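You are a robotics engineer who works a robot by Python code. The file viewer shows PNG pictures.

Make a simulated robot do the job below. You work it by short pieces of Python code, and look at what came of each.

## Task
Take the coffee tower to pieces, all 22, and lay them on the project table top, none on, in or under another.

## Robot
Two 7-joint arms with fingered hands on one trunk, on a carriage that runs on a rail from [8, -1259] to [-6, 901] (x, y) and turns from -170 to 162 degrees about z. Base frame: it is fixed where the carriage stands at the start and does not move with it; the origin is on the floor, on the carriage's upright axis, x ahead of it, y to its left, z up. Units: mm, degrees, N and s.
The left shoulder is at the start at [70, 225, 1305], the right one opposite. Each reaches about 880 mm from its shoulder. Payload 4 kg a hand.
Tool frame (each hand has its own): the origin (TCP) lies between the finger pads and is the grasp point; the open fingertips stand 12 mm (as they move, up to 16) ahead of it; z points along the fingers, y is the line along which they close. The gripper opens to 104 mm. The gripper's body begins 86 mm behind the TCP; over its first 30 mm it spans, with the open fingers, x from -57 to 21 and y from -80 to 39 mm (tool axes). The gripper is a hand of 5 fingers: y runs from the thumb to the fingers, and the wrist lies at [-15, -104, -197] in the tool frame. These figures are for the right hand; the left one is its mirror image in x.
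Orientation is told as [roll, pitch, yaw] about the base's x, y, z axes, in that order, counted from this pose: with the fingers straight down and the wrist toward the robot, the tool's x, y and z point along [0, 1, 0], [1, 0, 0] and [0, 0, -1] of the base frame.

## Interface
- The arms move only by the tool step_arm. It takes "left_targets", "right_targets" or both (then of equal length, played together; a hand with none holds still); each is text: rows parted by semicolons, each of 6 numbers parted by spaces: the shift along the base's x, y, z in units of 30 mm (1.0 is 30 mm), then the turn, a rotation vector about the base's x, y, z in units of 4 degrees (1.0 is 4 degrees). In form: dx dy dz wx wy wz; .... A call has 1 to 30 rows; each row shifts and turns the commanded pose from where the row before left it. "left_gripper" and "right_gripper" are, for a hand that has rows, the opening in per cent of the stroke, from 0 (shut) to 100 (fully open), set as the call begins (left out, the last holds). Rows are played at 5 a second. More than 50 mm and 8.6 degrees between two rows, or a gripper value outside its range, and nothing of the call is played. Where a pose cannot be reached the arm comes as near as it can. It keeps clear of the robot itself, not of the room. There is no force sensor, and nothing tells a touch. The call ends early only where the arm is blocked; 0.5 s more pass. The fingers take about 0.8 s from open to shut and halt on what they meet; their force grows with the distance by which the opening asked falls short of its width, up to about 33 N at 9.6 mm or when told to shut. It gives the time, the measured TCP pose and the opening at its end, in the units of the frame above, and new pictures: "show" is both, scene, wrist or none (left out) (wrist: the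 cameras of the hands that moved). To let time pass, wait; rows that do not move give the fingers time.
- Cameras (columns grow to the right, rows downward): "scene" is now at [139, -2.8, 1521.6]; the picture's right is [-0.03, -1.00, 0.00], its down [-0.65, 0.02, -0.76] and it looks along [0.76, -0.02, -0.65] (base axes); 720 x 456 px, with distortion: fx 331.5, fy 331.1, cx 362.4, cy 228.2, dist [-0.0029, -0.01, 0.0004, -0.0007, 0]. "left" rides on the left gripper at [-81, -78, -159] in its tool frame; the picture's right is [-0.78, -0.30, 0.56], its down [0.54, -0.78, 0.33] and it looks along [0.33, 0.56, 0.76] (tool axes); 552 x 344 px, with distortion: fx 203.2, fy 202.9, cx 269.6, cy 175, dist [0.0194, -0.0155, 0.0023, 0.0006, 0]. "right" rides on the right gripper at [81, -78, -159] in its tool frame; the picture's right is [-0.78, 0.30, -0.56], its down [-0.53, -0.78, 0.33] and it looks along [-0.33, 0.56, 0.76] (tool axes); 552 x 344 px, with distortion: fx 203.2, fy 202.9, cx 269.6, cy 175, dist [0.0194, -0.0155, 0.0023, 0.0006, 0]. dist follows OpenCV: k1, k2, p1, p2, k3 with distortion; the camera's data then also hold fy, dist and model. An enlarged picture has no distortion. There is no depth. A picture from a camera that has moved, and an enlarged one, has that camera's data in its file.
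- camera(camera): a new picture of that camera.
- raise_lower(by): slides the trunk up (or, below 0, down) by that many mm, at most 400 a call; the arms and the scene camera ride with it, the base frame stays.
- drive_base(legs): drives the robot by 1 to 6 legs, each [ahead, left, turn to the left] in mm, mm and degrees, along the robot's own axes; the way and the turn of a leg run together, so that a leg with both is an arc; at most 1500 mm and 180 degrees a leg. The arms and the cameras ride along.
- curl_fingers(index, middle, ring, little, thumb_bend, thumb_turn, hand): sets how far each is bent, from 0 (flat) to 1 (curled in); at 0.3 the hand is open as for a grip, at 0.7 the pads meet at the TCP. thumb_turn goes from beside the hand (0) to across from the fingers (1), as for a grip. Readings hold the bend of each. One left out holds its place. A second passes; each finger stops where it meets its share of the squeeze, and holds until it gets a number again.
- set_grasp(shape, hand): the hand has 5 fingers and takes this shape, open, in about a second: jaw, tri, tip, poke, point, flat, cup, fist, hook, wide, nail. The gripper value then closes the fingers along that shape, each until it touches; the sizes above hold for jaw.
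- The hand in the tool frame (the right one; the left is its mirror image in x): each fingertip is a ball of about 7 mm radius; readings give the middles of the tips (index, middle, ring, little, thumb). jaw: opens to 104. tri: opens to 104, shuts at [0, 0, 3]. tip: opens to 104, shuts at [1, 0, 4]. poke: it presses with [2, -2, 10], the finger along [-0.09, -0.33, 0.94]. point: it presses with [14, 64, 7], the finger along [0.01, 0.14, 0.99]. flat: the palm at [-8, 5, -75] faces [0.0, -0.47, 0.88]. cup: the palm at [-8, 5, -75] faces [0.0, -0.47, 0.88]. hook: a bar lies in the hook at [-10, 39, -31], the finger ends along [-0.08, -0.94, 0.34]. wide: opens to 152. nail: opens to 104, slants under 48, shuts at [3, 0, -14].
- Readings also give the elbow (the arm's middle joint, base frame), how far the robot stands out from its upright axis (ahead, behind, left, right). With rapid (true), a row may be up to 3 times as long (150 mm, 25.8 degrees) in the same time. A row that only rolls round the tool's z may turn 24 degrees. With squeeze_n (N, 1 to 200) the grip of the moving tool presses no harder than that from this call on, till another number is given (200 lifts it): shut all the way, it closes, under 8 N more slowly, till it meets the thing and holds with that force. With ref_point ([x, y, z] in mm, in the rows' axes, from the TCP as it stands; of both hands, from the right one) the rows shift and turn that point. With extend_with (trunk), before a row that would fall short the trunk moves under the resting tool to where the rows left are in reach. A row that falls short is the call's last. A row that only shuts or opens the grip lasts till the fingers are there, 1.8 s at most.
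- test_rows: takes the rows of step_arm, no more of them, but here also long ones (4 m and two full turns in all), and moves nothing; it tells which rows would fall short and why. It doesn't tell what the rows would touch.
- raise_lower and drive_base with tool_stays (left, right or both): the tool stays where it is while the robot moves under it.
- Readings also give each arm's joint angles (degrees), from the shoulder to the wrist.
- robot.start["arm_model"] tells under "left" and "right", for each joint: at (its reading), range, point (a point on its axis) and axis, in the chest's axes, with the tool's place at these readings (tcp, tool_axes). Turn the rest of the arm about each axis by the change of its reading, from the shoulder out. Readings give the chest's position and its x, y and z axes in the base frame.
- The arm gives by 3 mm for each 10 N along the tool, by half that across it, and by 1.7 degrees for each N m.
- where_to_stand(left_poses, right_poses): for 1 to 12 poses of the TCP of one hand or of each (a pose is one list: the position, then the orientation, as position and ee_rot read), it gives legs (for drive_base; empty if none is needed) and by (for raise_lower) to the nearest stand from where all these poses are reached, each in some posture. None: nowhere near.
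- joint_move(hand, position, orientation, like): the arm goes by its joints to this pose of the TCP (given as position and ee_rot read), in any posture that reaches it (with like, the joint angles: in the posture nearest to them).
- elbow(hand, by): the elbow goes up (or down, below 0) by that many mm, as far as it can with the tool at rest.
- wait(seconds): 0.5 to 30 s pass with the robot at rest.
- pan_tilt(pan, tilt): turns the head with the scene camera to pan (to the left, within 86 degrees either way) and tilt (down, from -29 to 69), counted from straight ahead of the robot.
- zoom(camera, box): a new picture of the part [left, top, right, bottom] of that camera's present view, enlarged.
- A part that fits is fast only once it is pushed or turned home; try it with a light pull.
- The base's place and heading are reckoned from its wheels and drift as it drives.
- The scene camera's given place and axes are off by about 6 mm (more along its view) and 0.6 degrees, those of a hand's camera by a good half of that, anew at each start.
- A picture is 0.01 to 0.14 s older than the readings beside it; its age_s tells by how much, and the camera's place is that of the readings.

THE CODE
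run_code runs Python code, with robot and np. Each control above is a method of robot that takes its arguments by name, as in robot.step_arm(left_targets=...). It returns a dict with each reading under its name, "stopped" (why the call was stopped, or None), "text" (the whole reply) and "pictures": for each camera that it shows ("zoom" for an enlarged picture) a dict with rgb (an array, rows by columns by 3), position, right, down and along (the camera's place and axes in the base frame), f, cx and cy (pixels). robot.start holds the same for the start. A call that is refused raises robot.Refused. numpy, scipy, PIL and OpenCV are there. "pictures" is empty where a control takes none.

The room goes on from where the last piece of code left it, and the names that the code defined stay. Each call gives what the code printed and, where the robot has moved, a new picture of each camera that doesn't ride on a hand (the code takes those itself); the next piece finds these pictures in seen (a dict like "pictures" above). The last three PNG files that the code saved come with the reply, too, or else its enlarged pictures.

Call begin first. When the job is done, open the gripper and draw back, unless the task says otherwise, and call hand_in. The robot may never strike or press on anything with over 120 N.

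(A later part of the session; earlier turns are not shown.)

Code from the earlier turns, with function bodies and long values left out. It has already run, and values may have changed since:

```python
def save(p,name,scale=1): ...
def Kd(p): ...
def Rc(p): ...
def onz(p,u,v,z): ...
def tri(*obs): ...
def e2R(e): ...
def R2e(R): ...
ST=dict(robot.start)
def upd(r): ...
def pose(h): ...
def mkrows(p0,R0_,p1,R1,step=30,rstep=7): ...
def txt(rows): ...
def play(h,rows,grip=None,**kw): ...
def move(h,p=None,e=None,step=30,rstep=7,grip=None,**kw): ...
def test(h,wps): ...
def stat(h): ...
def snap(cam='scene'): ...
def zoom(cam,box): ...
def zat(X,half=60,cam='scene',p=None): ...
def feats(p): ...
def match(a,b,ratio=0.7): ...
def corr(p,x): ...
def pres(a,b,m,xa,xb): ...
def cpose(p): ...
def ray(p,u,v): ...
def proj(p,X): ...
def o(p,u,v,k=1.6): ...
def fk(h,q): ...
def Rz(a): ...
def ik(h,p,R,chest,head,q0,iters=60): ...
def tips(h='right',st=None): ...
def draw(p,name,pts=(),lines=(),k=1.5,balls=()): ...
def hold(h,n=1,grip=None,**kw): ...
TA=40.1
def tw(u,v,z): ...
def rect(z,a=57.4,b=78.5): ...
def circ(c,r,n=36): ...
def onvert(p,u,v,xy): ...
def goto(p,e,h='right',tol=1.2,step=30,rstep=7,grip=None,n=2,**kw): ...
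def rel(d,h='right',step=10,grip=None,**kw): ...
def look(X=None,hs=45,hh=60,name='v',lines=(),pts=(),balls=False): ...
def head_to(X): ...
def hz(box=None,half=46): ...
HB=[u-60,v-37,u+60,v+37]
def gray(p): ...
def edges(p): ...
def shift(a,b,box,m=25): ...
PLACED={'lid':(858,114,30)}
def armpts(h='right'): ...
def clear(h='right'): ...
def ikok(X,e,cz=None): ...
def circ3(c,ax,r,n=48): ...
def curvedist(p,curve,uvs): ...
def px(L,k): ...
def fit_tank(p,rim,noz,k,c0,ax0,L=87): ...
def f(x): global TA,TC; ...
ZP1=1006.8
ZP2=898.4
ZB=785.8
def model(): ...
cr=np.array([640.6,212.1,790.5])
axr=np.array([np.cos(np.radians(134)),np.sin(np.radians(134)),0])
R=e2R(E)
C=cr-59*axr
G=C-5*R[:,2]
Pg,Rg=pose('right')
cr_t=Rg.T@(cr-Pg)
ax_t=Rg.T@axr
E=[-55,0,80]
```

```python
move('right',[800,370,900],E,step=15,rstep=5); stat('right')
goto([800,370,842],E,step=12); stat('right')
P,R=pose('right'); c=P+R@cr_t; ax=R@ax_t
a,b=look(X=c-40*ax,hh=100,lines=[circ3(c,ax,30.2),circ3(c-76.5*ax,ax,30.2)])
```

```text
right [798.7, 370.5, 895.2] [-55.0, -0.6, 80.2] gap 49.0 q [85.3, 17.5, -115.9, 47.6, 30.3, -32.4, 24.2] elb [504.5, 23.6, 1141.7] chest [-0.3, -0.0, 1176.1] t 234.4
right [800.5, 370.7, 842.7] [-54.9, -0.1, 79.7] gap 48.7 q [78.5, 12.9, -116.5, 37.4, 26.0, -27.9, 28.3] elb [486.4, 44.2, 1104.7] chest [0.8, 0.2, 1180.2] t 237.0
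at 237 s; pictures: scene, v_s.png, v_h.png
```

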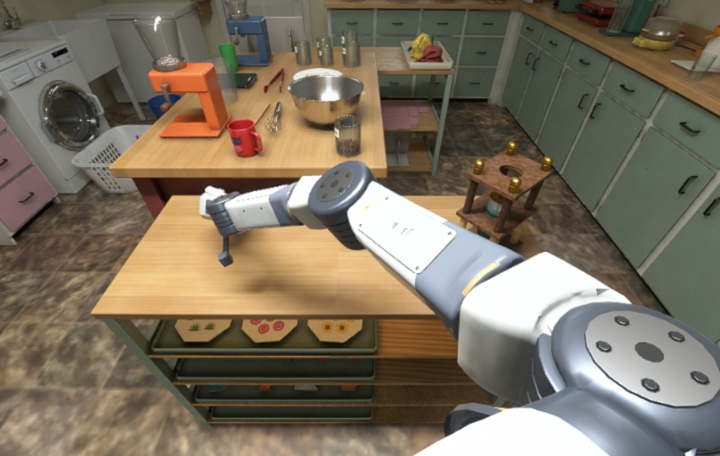

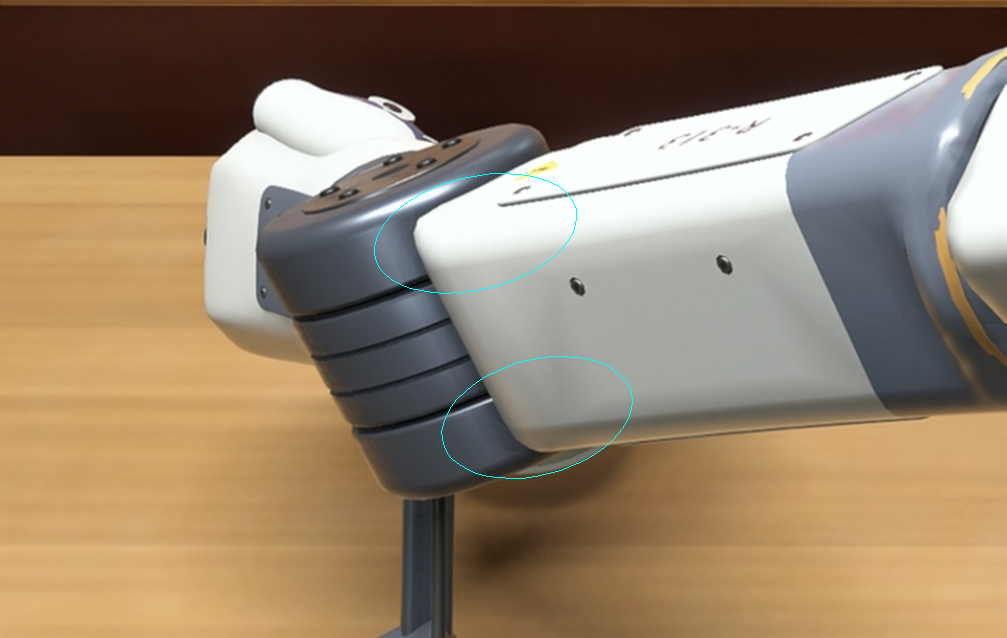

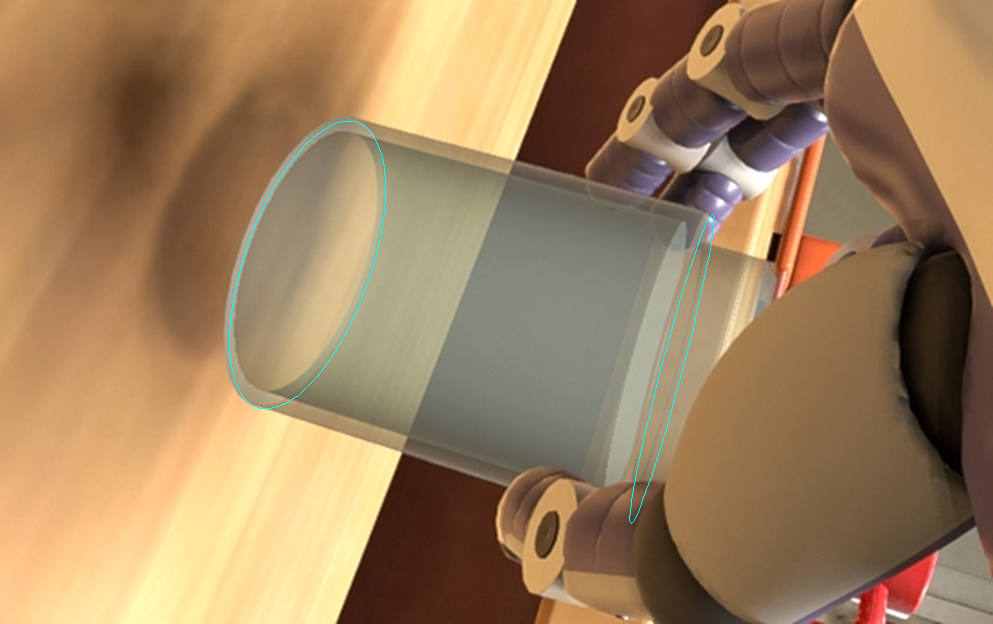

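```python
rel([0,0,-14],step=5); stat('right')
ref=zoom('right',HB)
for i in range(4):
    rel([0,0,-2]); c=zoom('right',HB); sh,q=shift(ref,c,[330,60,420,250]); print(ST['right_position'],ST['right_ee_rot'],ST['chest position'],sh,round(q,2))
    if ST['right_position'][2]<821.8: break
save(zat(pose('right')[0],half=100,cam='right'),'a.png',1.8)
```

```text
right [800.3, 370.9, 829.0] [-54.9, -0.1, 79.7] gap 48.9 q [76.6, 11.4, -116.1, 33.9, 25.0, -26.4, 28.9] elb [475.9, 51.5, 1091.8] chest [0.8, 0.4, 1180.2] t 237.9
[800.9, 370.5, 825.5] [-54.8, -0.1, 79.5] [0.8, 0.3, 1180.2] [-0.1 -0.1] 0.92
[800.2, 370.4, 824.0] [-54.8, -0.1, 79.5] [0.6, 0.3, 1180.2] [-0.  -0.4] 0.85
[799.4, 372.2, 824.5] [-55.0, -0.1, 79.6] [0.4, 0.2, 1180.2] [ 1.2 -0.5] 0.82
[799.3, 372.4, 824.1] [-55.0, -0.1, 79.6] [0.2, 0.1, 1180.2] [ 2.7 -0.3] 0.78
at 240 s; pictures: scene, a.png
```

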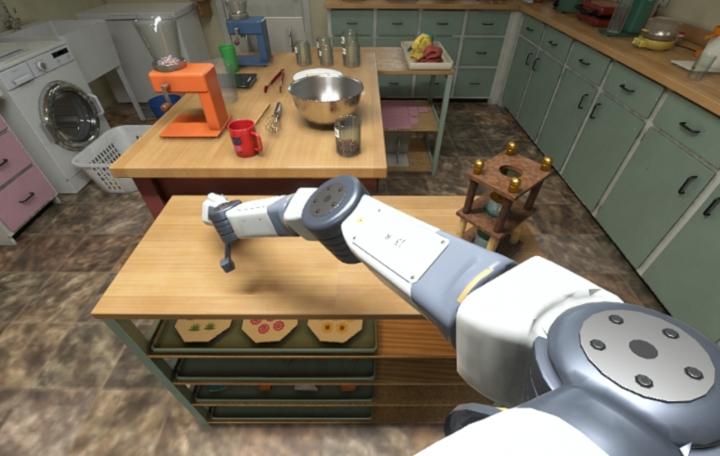

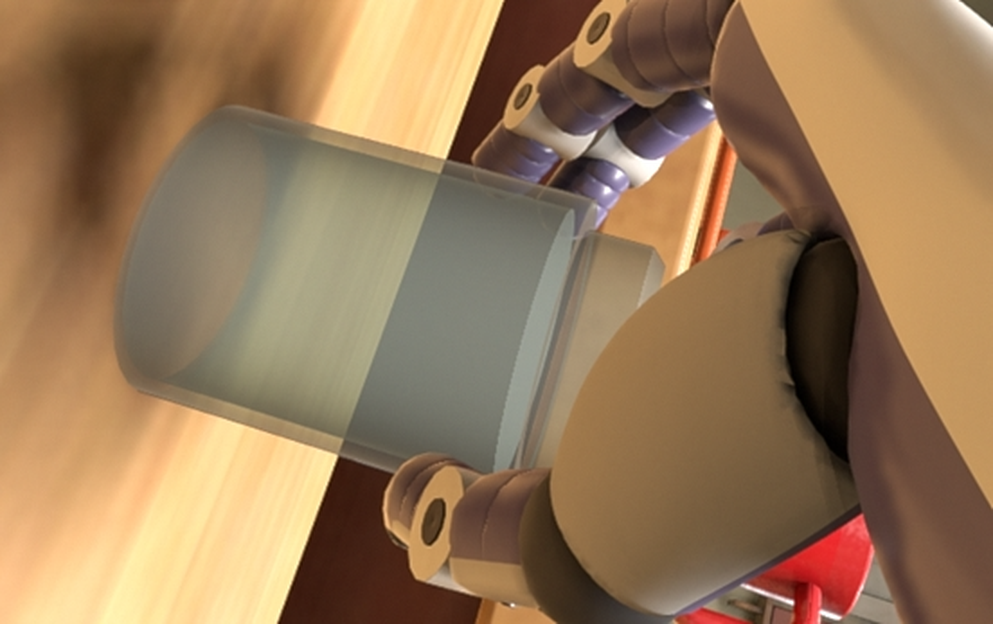

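```python
ZT=761.
rel([0,0,2]); hold('right',2,grip=68); hold('right',1,grip=95)
P,R=pose('right'); rel(-70*R[:,2]+[0,0,15],step=10); rel([0,0,50],step=20)
PLACED['tank']=(805,371,31)
move('right',[720,150,1050],[0,0,45]); stat('right'); print(clear())
upd(robot.raise_lower(by=40,tool_stays='right'))
upd(robot.set_grasp(shape='tip',hand='right'))
upd(robot.pan_tilt(pan=-50,tilt=38))
move('right',[720,-100,1120],[0,0,40]); move('right',[735,-250,1120],[0,0,40],grip=45); hold('right'); stat('right'); print(clear())
FU,FV=41.5,61.5
POS=[(1,-1),(-1,-1),(-1,1),(1,1)]
fl=[circ(tw(a*FU,b*FV,ZP1+z),r) for a,b in POS for z,r in ((0,9),(19.5,11))]
a,b=look(X=tw(0,0,ZP1+10),hh=90,lines=[rect(ZP1,58,78.6)]+fl)
```

```text
right [719.5, 153.8, 1051.2] [0.2, -0.4, 45.4] gap 95.9 q [104.8, 60.1, -98.9, 88.7, 81.2, -60.1, 27.3] elb [520.2, -219.8, 1221.6] chest [0.5, -0.7, 1177.5] t 248.2
(223, 416)
right [735.3, -249.5, 1117.3] [0.0, 0.2, 39.8] gap 44.4 q [113.5, 102.4, -89.3, 84.0, 93.7, -77.9, -17.9] elb [381.4, -410.6, 1193.5] chest [-0.2, -0.0, 1214.2] t 255.6
(265, 432)
at 256 s; pictures: scene, v_s.png, v_h.png
```

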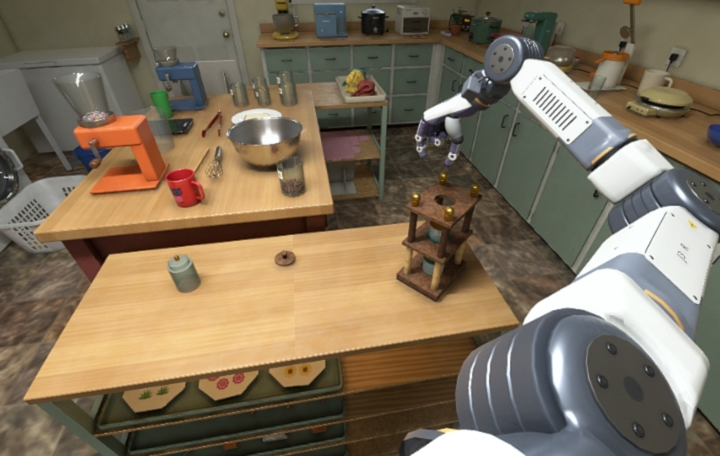

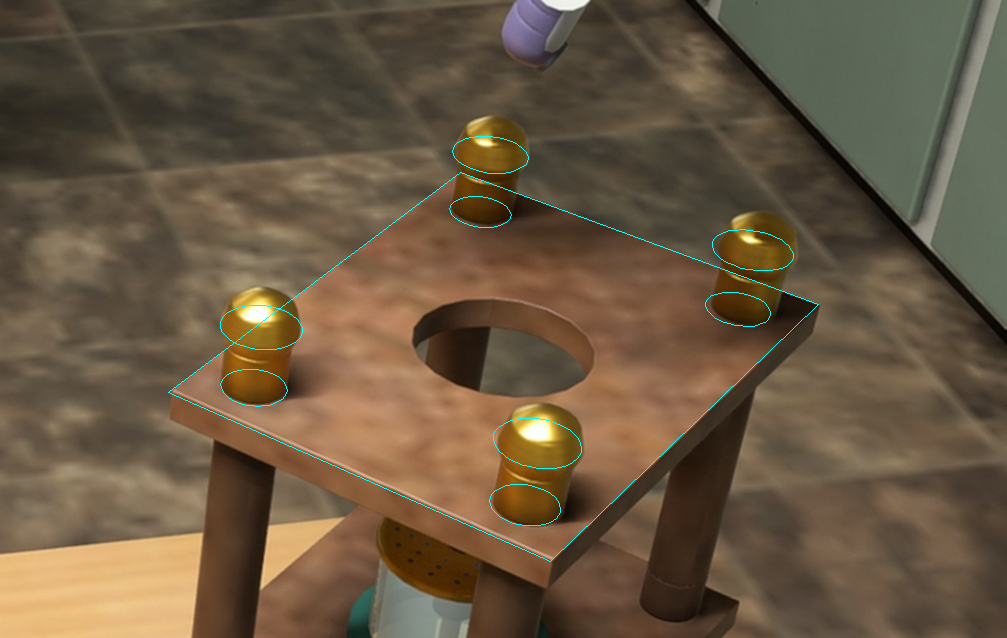

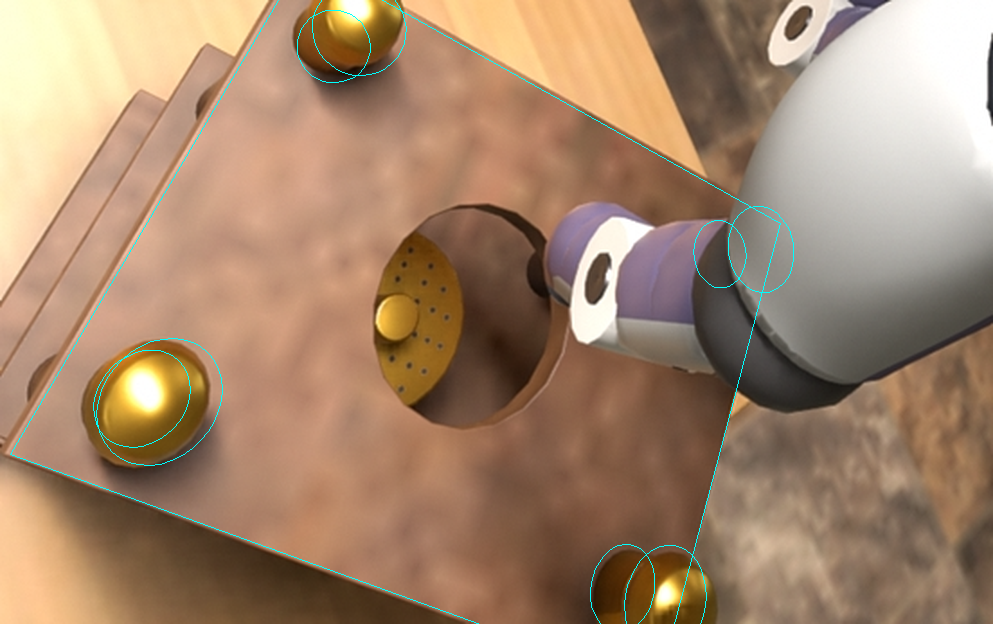

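```python
FU,FV=42.5,62.7
upd(robot.set_grasp(shape='tri',hand='right'))
def cyl(xy,z0,z1,r): return [circ([xy[0],xy[1],z0],r),circ([xy[0],xy[1],z1],r)]
def ydir(yaw): return np.array([np.cos(np.radians(yaw)),np.sin(np.radians(yaw)),0])
X=tw(FU,-FV,ZP1+18); yaw=30; G=X-1.0*ydir(yaw)
move('right',G+[0,0,50],[0,0,yaw],grip=42); goto(G+[0,0,25],[0,0,yaw],step=12); goto(G,[0,0,yaw],step=8); stat('right')
a,b=look(lines=cyl(X,ZP1,ZP1+19.5,9),name='u')
```

```text
right [725.5, -212.2, 1023.7] [0.1, -0.2, 30.1] gap 43.1 q [109.7, 107.0, -102.8, 96.7, 84.8, -59.5, 0.8] elb [357.8, -424.3, 1186.6] chest [1.2, -0.2, 1216.8] t 260.2
at 260 s; pictures: scene, u_s.png, u_h.png
```

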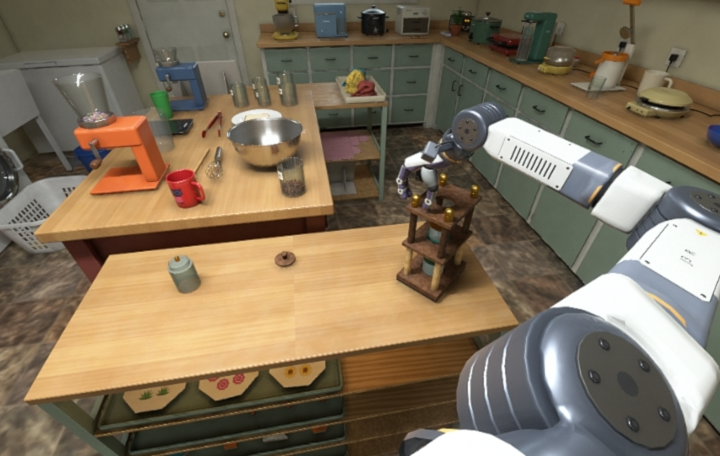

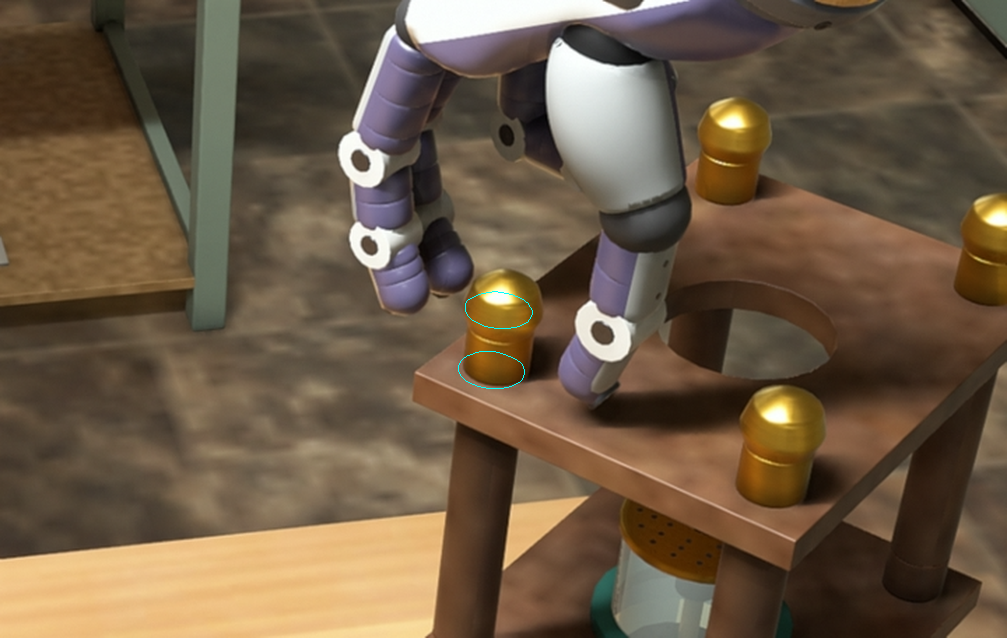

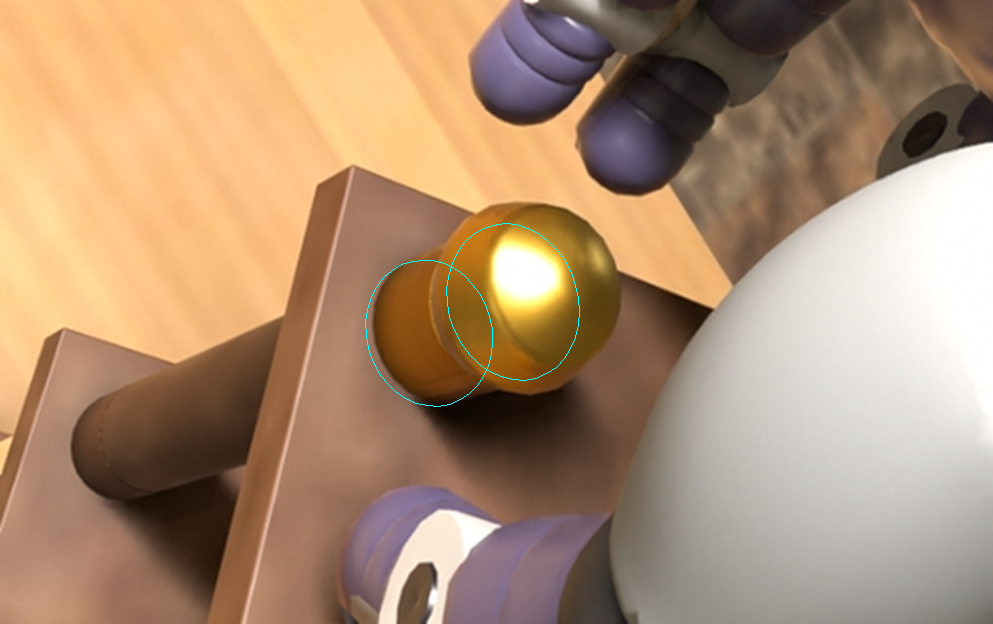

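```python
rel([1.2,-1,1]); hold('right',1,grip=0,squeeze_n=10); hold('right',2); stat('right'); print(ST['right_fingertips'])
rel([0,0,8],step=2); stat('right')
a,b=look(lines=[rect(ZP1,58,78.6)],name='u')
```

```text
right [728.1, -214.9, 1026.4] [0.2, -0.2, 30.1] gap 9.6 q [109.7, 106.7, -102.6, 96.2, 85.0, -59.6, 0.5] elb [361.0, -423.6, 1186.6] chest [1.1, -0.2, 1216.8] t 264.0
[[8.7, 13.0, 3.6], [-9.2, 8.9, 2.3], [-24.9, -4.7, -65.1], [-36.9, -5.8, -71.1], [-0.1, -13.8, 3.8]]
right [728.3, -213.3, 1034.6] [0.2, -0.2, 30.1] gap 9.2 q [109.8, 106.5, -101.4, 96.3, 85.1, -61.0, 0.7] elb [363.1, -420.7, 1186.1] chest [1.2, -0.2, 1216.8] t 265.1
at 265 s; pictures: scene, u_s.png, u_h.png
```

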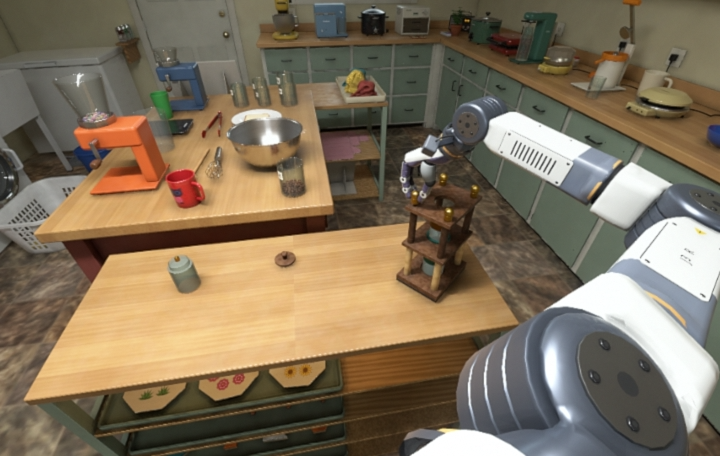

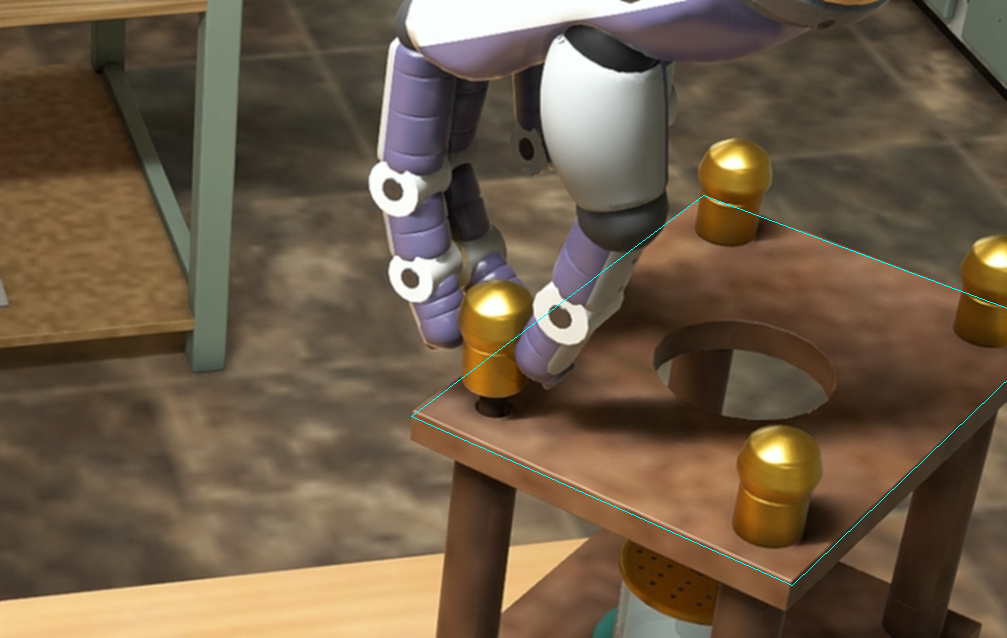

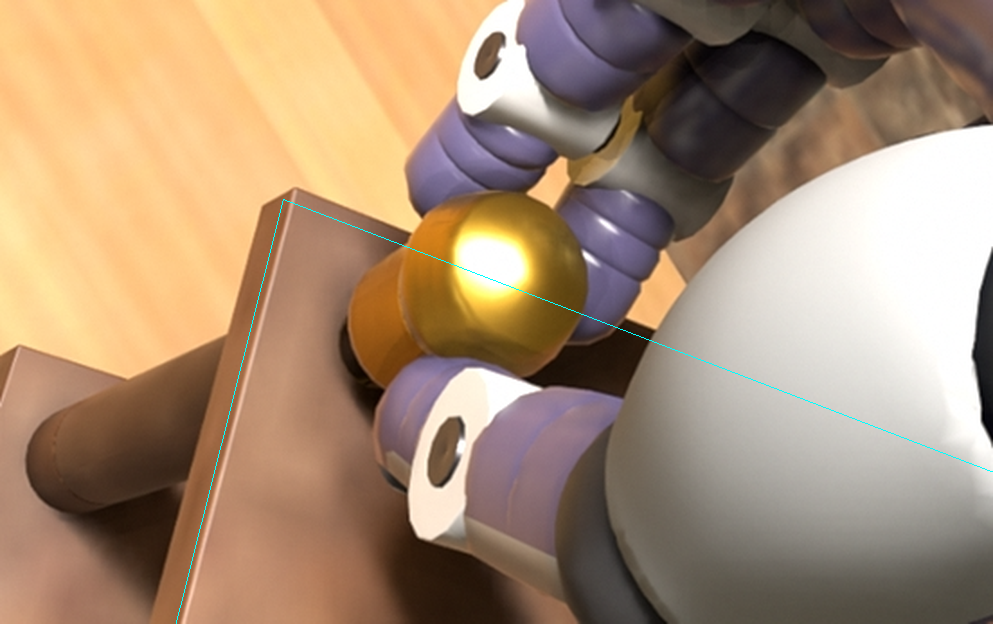

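```python
def carry(xy,zhover,yaw,zsafe=None,via=(690,-60),step=28):
    P,R=pose('right'); zs=zsafe or P[2]
    if zs>P[2]+1: move('right',[P[0],P[1],zs],None,step=20)
    y0=R2e(R)[2]
    if via is not None: move('right',[via[0],via[1],zs],[0,0,(y0+yaw)/2],step=step)
    move('right',[xy[0],xy[1],max(min(zs,zhover+120),zhover)],[0,0,yaw],step=step); c1=clear()
    goto([xy[0],xy[1],zhover],[0,0,yaw],step=18); print('clear',c1,clear())
def setdown(z,opening,rise=45,step=3):
    P,R=pose('right'); rel([0,0,z-P[2]],step=step); hold('right'); stat('right')
    hold('right',2,grip=opening); hold('right'); rel([0,0,rise],step=8)
rel([0,0,16],step=4); rel([0,0,30],step=15)
z=zat(tw(0,0,ZP1),half=60); save(z,'a.png',1.4)
carry((590,50),795,30); stat('right')
a,b=look(name='u')
```

```text
clear (212, 349) (171, 231)
right [590.3, 50.3, 795.3] [0.3, -0.1, 30.0] gap 9.9 q [74.9, 69.9, -115.3, 113.4, 20.3, -47.8, 91.7] elb [499.9, -280.8, 1172.7] chest [0.4, 0.2, 1216.6] t 273.9
at 274 s; pictures: scene, a.png, u_s.png, u_h.png
```

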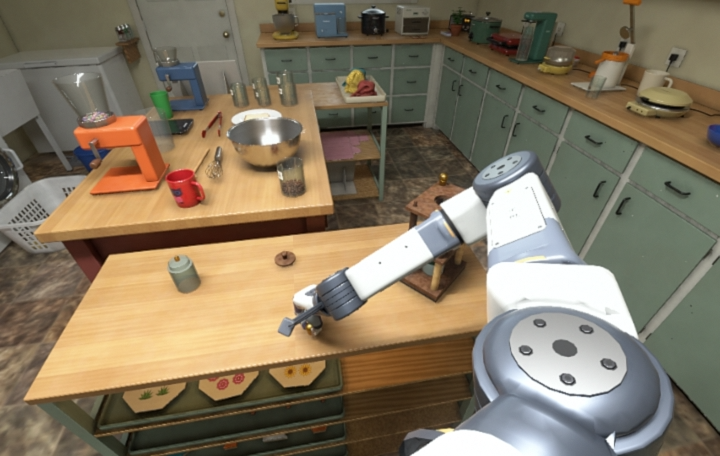

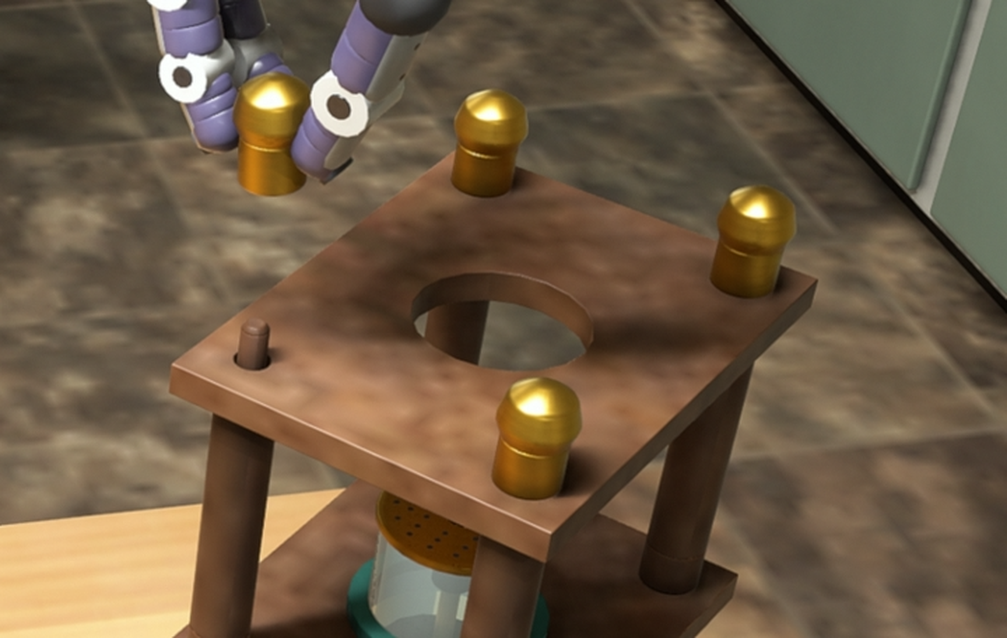

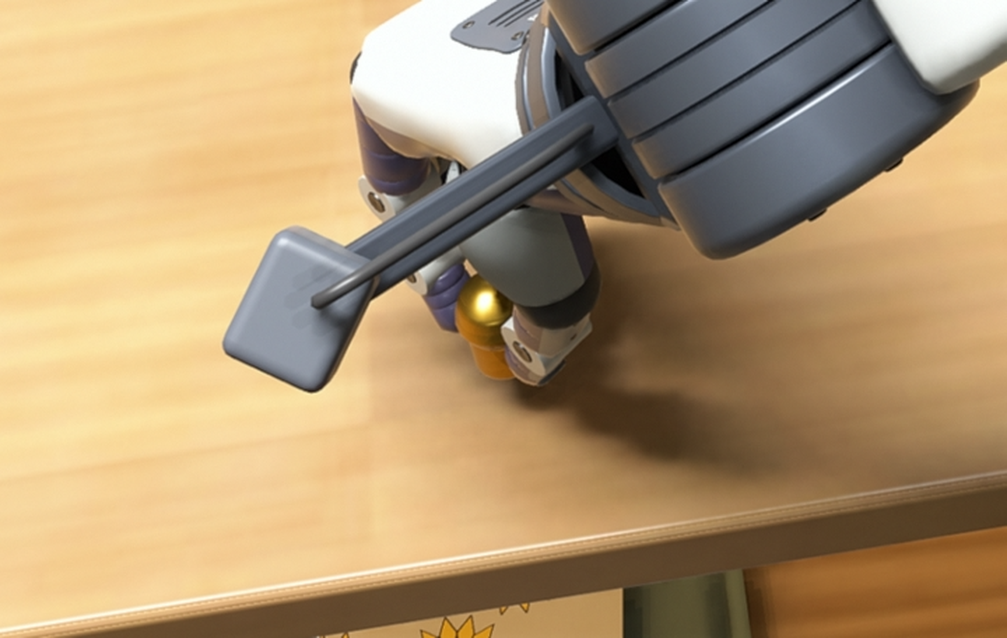

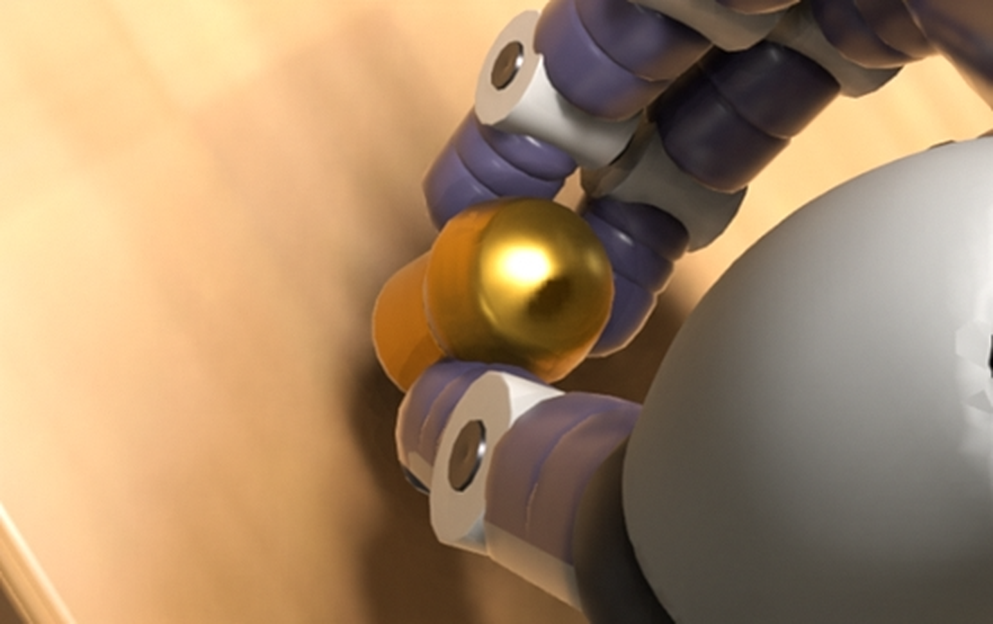

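```python
def touchdown(zexp,box=(200,100,340,215),over=2.5,thr=1.0,st=1.5,start=4):
    P,R=pose('right'); rel([0,0,zexp+start-P[2]],step=5); hold('right')
    ref=zoom('right',HB); zc=zexp+start; log=[]
    while zc>zexp-over+0.1:
        rel([0,0,-st]); zc-=st; c=zoom('right',HB); sh,q=shift(ref,c,box,m=12)
        log.append((round(zc,1),ST['right_position'][2],round(float(np.linalg.norm(sh)),1)))
        if np.linalg.norm(sh)>thr: break
    print('touch',log)
def release(opening,rise=45,first=None):
    if first: hold('right',2,grip=first)
    hold('right',2,grip=opening); hold('right'); rel([0,0,rise],step=8)
touchdown(780); release(35,first=20); stat('right')
z=zat([590,50,775],half=50,cam='right'); save(z,'a.png',1.6)
```

```text
touch [(782.5, 782.9, 0.0), (781.0, 781.8, 0.1), (779.5, 778.8, 0.1), (778.0, 776.5, 0.0), (776.5, 777.0, 1.5)]
right [589.2, 49.5, 819.3] [0.2, -0.1, 30.1] gap 37.0 q [76.8, 72.4, -113.1, 116.3, 24.7, -49.6, 87.2] elb [496.5, -289.7, 1181.7] chest [0.3, 0.3, 1216.6] t 282.4
at 282 s; pictures: scene, a.png
```

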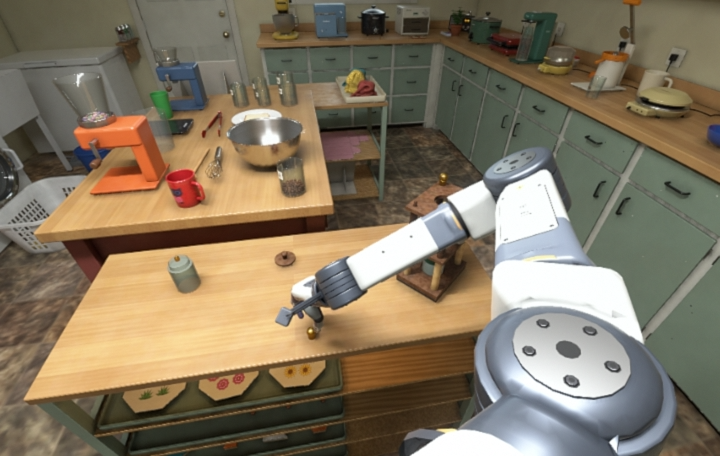

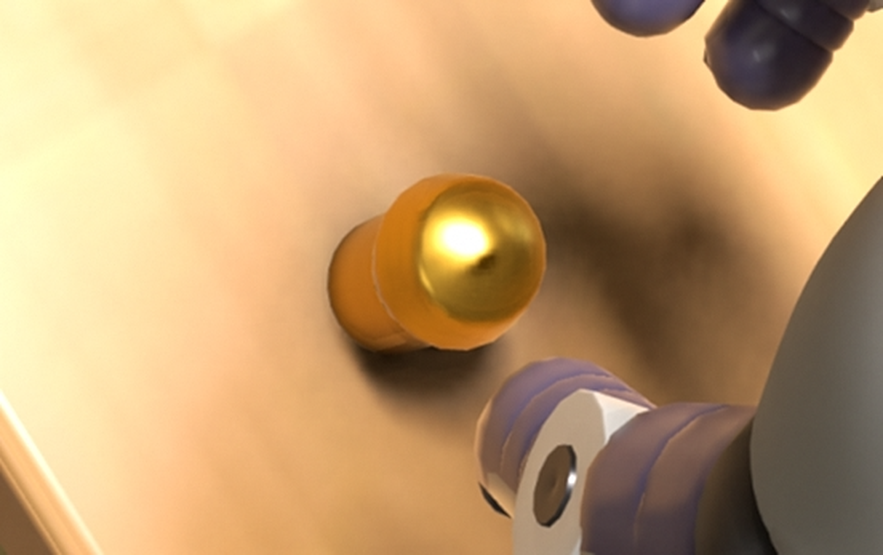

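```python
PLACED['cap1']=(590,50,11); FU,FV=42.5,62.2
def to_tower(G,yaw,zsafe,grip,via=(690,-60)):
    P,R=pose('right')
    if P[2]<zsafe-1:
        move('right',[P[0],P[1],min(zsafe,P[2]+130)],None,step=25)
        move('right',[via[0],via[1],zsafe],[0,0,yaw],step=30,grip=grip)
    move('right',[G[0],G[1],zsafe],[0,0,yaw],step=30,grip=grip)
def grab(sq,lo,hi):
    hold('right',1,grip=0,squeeze_n=sq); hold('right',2); g=ST['right_finger_gap']
    print('grab',ST['right_position'],g,[ST['right_fingertips'][i] for i in (0,1,4)])
    assert lo<=g<=hi,'gap out of range'
def cap(su,sv,xy,name):
    X=tw(su*FU,sv*FV,ZP1+18.5); yaw=30; G=X-0.5*ydir(yaw)
    to_tower(G,yaw,1085,42); goto(G+[0,0,25],[0,0,yaw],step=15); goto(G,[0,0,yaw],step=8)
    grab(10,5,17); rel([0,0,20],step=3); rel([0,0,35],step=15)
    z=zat(tw(0,0,ZP1+25),half=60); draw(z,name+'_a.png',lines=[rect(ZP1,58,78.6)],k=1.2)
    assert ST['right_finger_gap']>5
    carry(xy,795,30); touchdown(778,over=3); release(35,first=20); PLACED[name]=(*xy,11)
    z=zat([*xy,775],half=60,cam='right'); save(z,name+'_b.png',1.2)
cap(-1,-1,(590,-10),'cap2')
```

```text
grab [660.8, -267.9, 1023.9] 13.7 [[9.4, 10.9, 2.7], [-8.3, 10.4, 4.1], [-0.2, -16.3, 1.7]]
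clear (211, 350) (169, 231)
touch [(780.5, 781.2, 0.1), (779.0, 778.6, 1.2)]
at 313 s; pictures: scene, cap2_a.png, cap2_b.png
```

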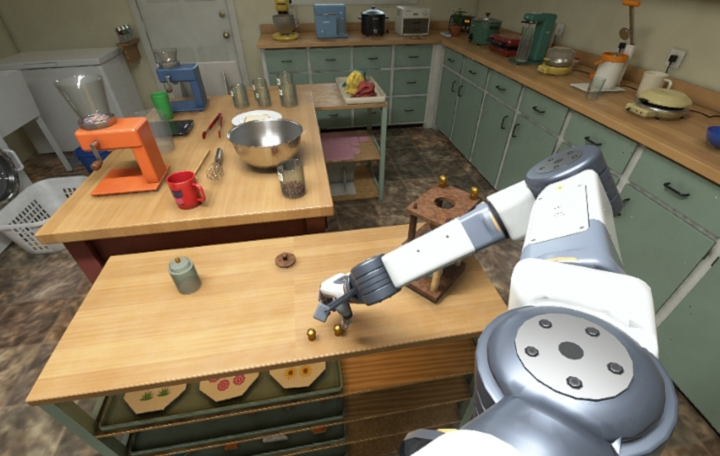

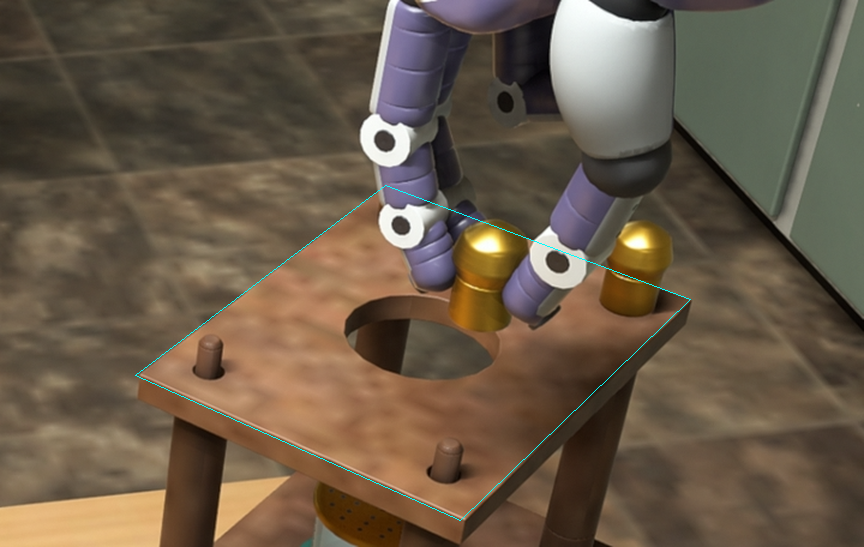

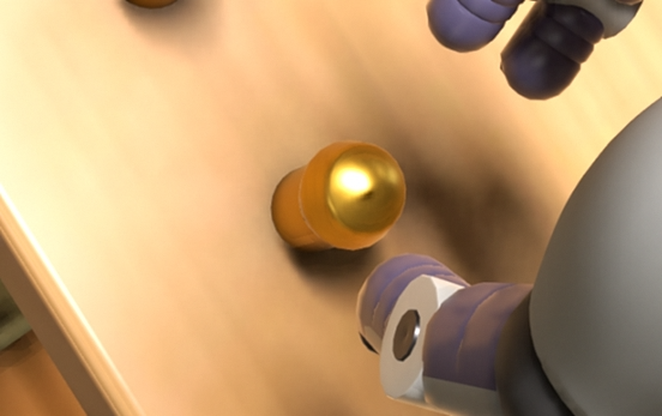

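```python
cap(-1,1,(590,-65),'cap3')
cap(1,1,(587,-120),'cap4')
```

```text
grab [738.6, -363.0, 1025.2] 12.9 [[8.6, 13.2, 4.2], [-8.4, 9.4, 3.2], [-0.5, -14.5, 2.2]]
clear (197, 353) (163, 231)
touch [(780.5, 779.9, 0.1), (779.0, 779.1, 0.1), (777.5, 776.8, 0.0), (776.0, 776.8, 1.1)]
grab [806.9, -306.3, 1025.7] 10.8 [[8.5, 10.2, 2.9], [-8.5, 6.8, 3.0], [-1.4, -15.8, 2.9]]
clear (174, 351) (152, 231)
touch [(780.5, 780.7, 0.0), (779.0, 779.9, 0.0), (777.5, 779.3, 0.0), (776.0, 777.8, 0.0), (774.5, 776.0, 2.1)]
at 375 s; pictures: scene, cap3_b.png, cap4_a.png, cap4_b.png
```

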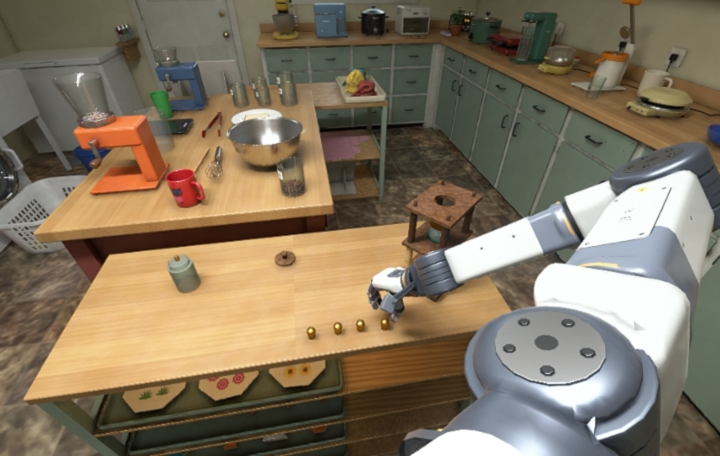

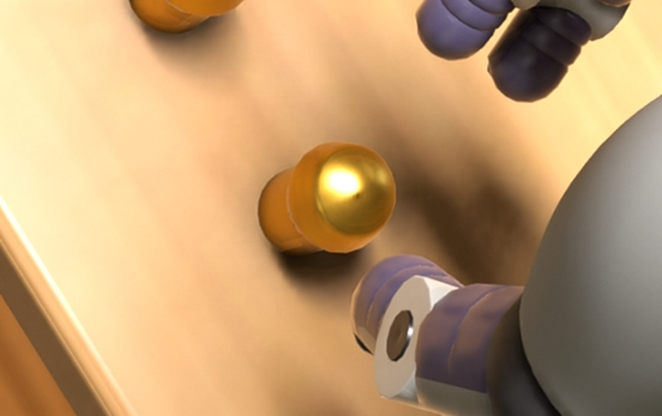

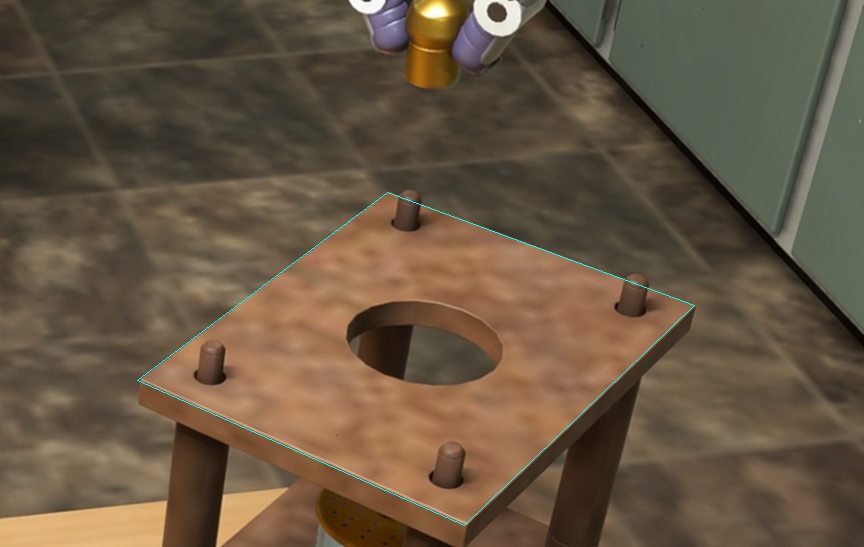

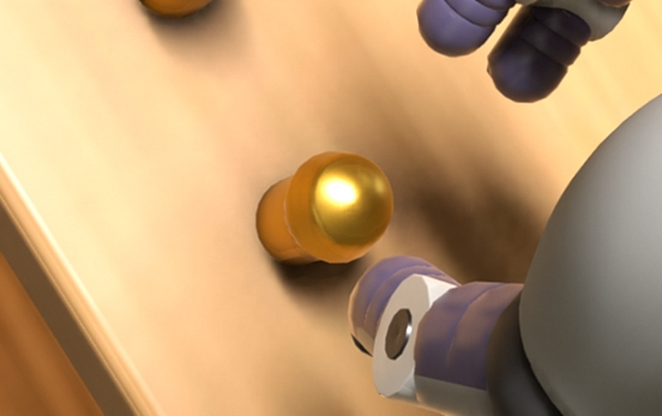

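```python
TOWER_TOP=1018
move('right',[600,-90,960],None,step=25); move('right',[640,-100,1110],[0,0,40]); move('right',[733,-287,1110],[0,0,40]); stat('right')
upd(robot.set_grasp(shape='wide',hand='right'))
for g in (100,90,80,72,60,100):
    hold('right',2,grip=g); print(g,ST['right_finger_gap'],ST['right_fingertips'])
hold('right',2,grip=78)
z=zat(pose('right')[0]+[0,0,10],half=80); draw(z,'a.png',balls=tips())
z=snap('right'); draw(z,'b.png',balls=tips(),k=2,lines=[rect(ZP1,58,78.6)])
```

```text
right [732.9, -285.7, 1107.8] [0.2, -0.2, 39.9] gap 36.5 q [80.3, 107.0, -69.4, 80.9, 107.0, -67.9, -26.2] elb [353.7, -426.5, 1240.2] chest [-0.1, 0.2, 1220.3] t 380.0
100 151.7 [[6.3, 82.3, -14.2], [-10.8, 83.4, -13.0], [-28.2, 83.7, -17.3], [-45.5, 76.1, -35.8], [-0.9, -82.9, -14.9]]
90 137.1 [[6.1, 75.0, -7.9], [-11.7, 76.0, -6.7], [-26.7, 76.8, -10.4], [-43.6, 70.6, -30.0], [0.4, -76.0, -8.2]]
80 123.2 [[6.2, 66.8, -2.5], [-11.6, 69.0, -0.6], [-26.8, 67.5, -4.4], [-43.4, 63.9, -25.1], [-0.5, -69.4, -3.1]]
72 111.4 [[6.6, 61.4, 0.6], [-11.1, 61.6, 3.8], [-27.4, 61.8, -0.5], [-43.6, 60.5, -19.8], [0.5, -60.8, -0.6]]
60 90.0 [[5.9, 48.3, 5.4], [-11.2, 51.6, 3.6], [-27.1, 52.6, 0.2], [-43.5, 53.1, -17.2], [0.5, -47.5, 4.9]]
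100 152.0 [[5.7, 81.4, -15.3], [-11.1, 82.7, -12.8], [-26.2, 84.0, -17.3], [-46.0, 77.5, -37.8], [0.1, -84.6, -14.9]]
at 390 s; pictures: scene, a.png, b.png
```

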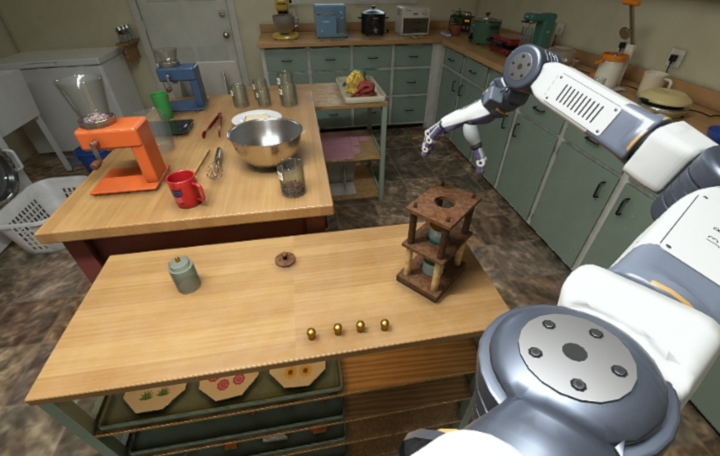

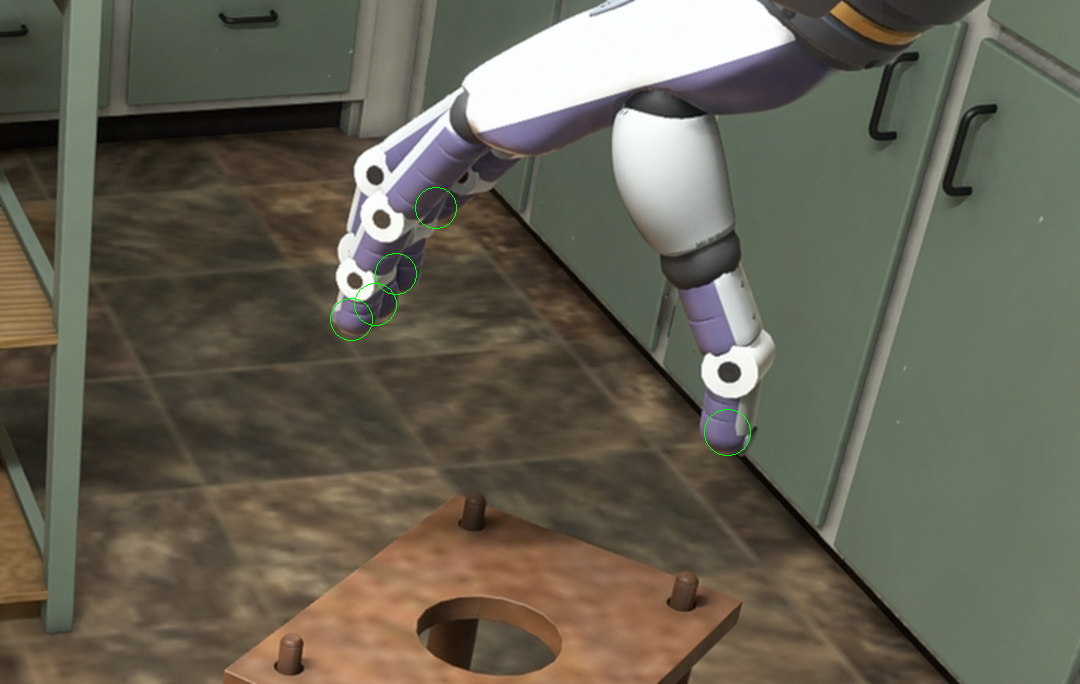

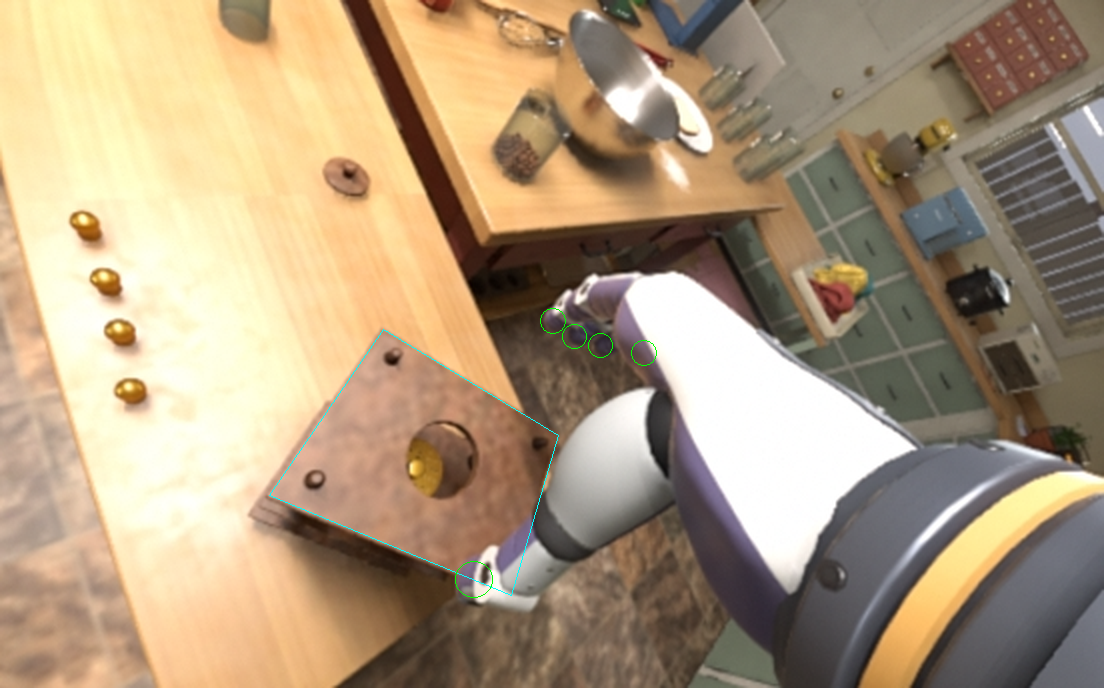

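```python
E=[0,0,TA]; G=tw(0,-5,1002.3)
hold('right',1,grip=92)
goto(G+[0,0,30],E,step=15); goto(G,E,step=8,tol=1.0); hold('right',2,grip=84); stat('right'); print(ST['right_fingertips'])
z=zat(tw(0,0,ZP1),half=60); draw(z,'a.png',balls=tips(),lines=[rect(ZP1,58,78.6)])
z=zat(tw(0,0,ZP1),half=130,cam='right'); draw(z,'b.png',balls=tips(),k=2,lines=[rect(ZP1,58,78.6)])
```

```text
right [730.2, -282.3, 1003.6] [0.1, -0.3, 39.9] gap 127.2 q [77.8, 108.5, -85.4, 84.1, 113.2, -50.1, -31.5] elb [348.6, -430.9, 1236.5] chest [0.3, -0.2, 1213.9] t 397.1
[[6.7, 69.7, -3.9], [-10.9, 70.8, -3.4], [-26.8, 72.1, -7.2], [-43.5, 68.2, -27.8], [-0.4, -70.7, -4.7]]
at 397 s; pictures: scene, a.png, b.png
```

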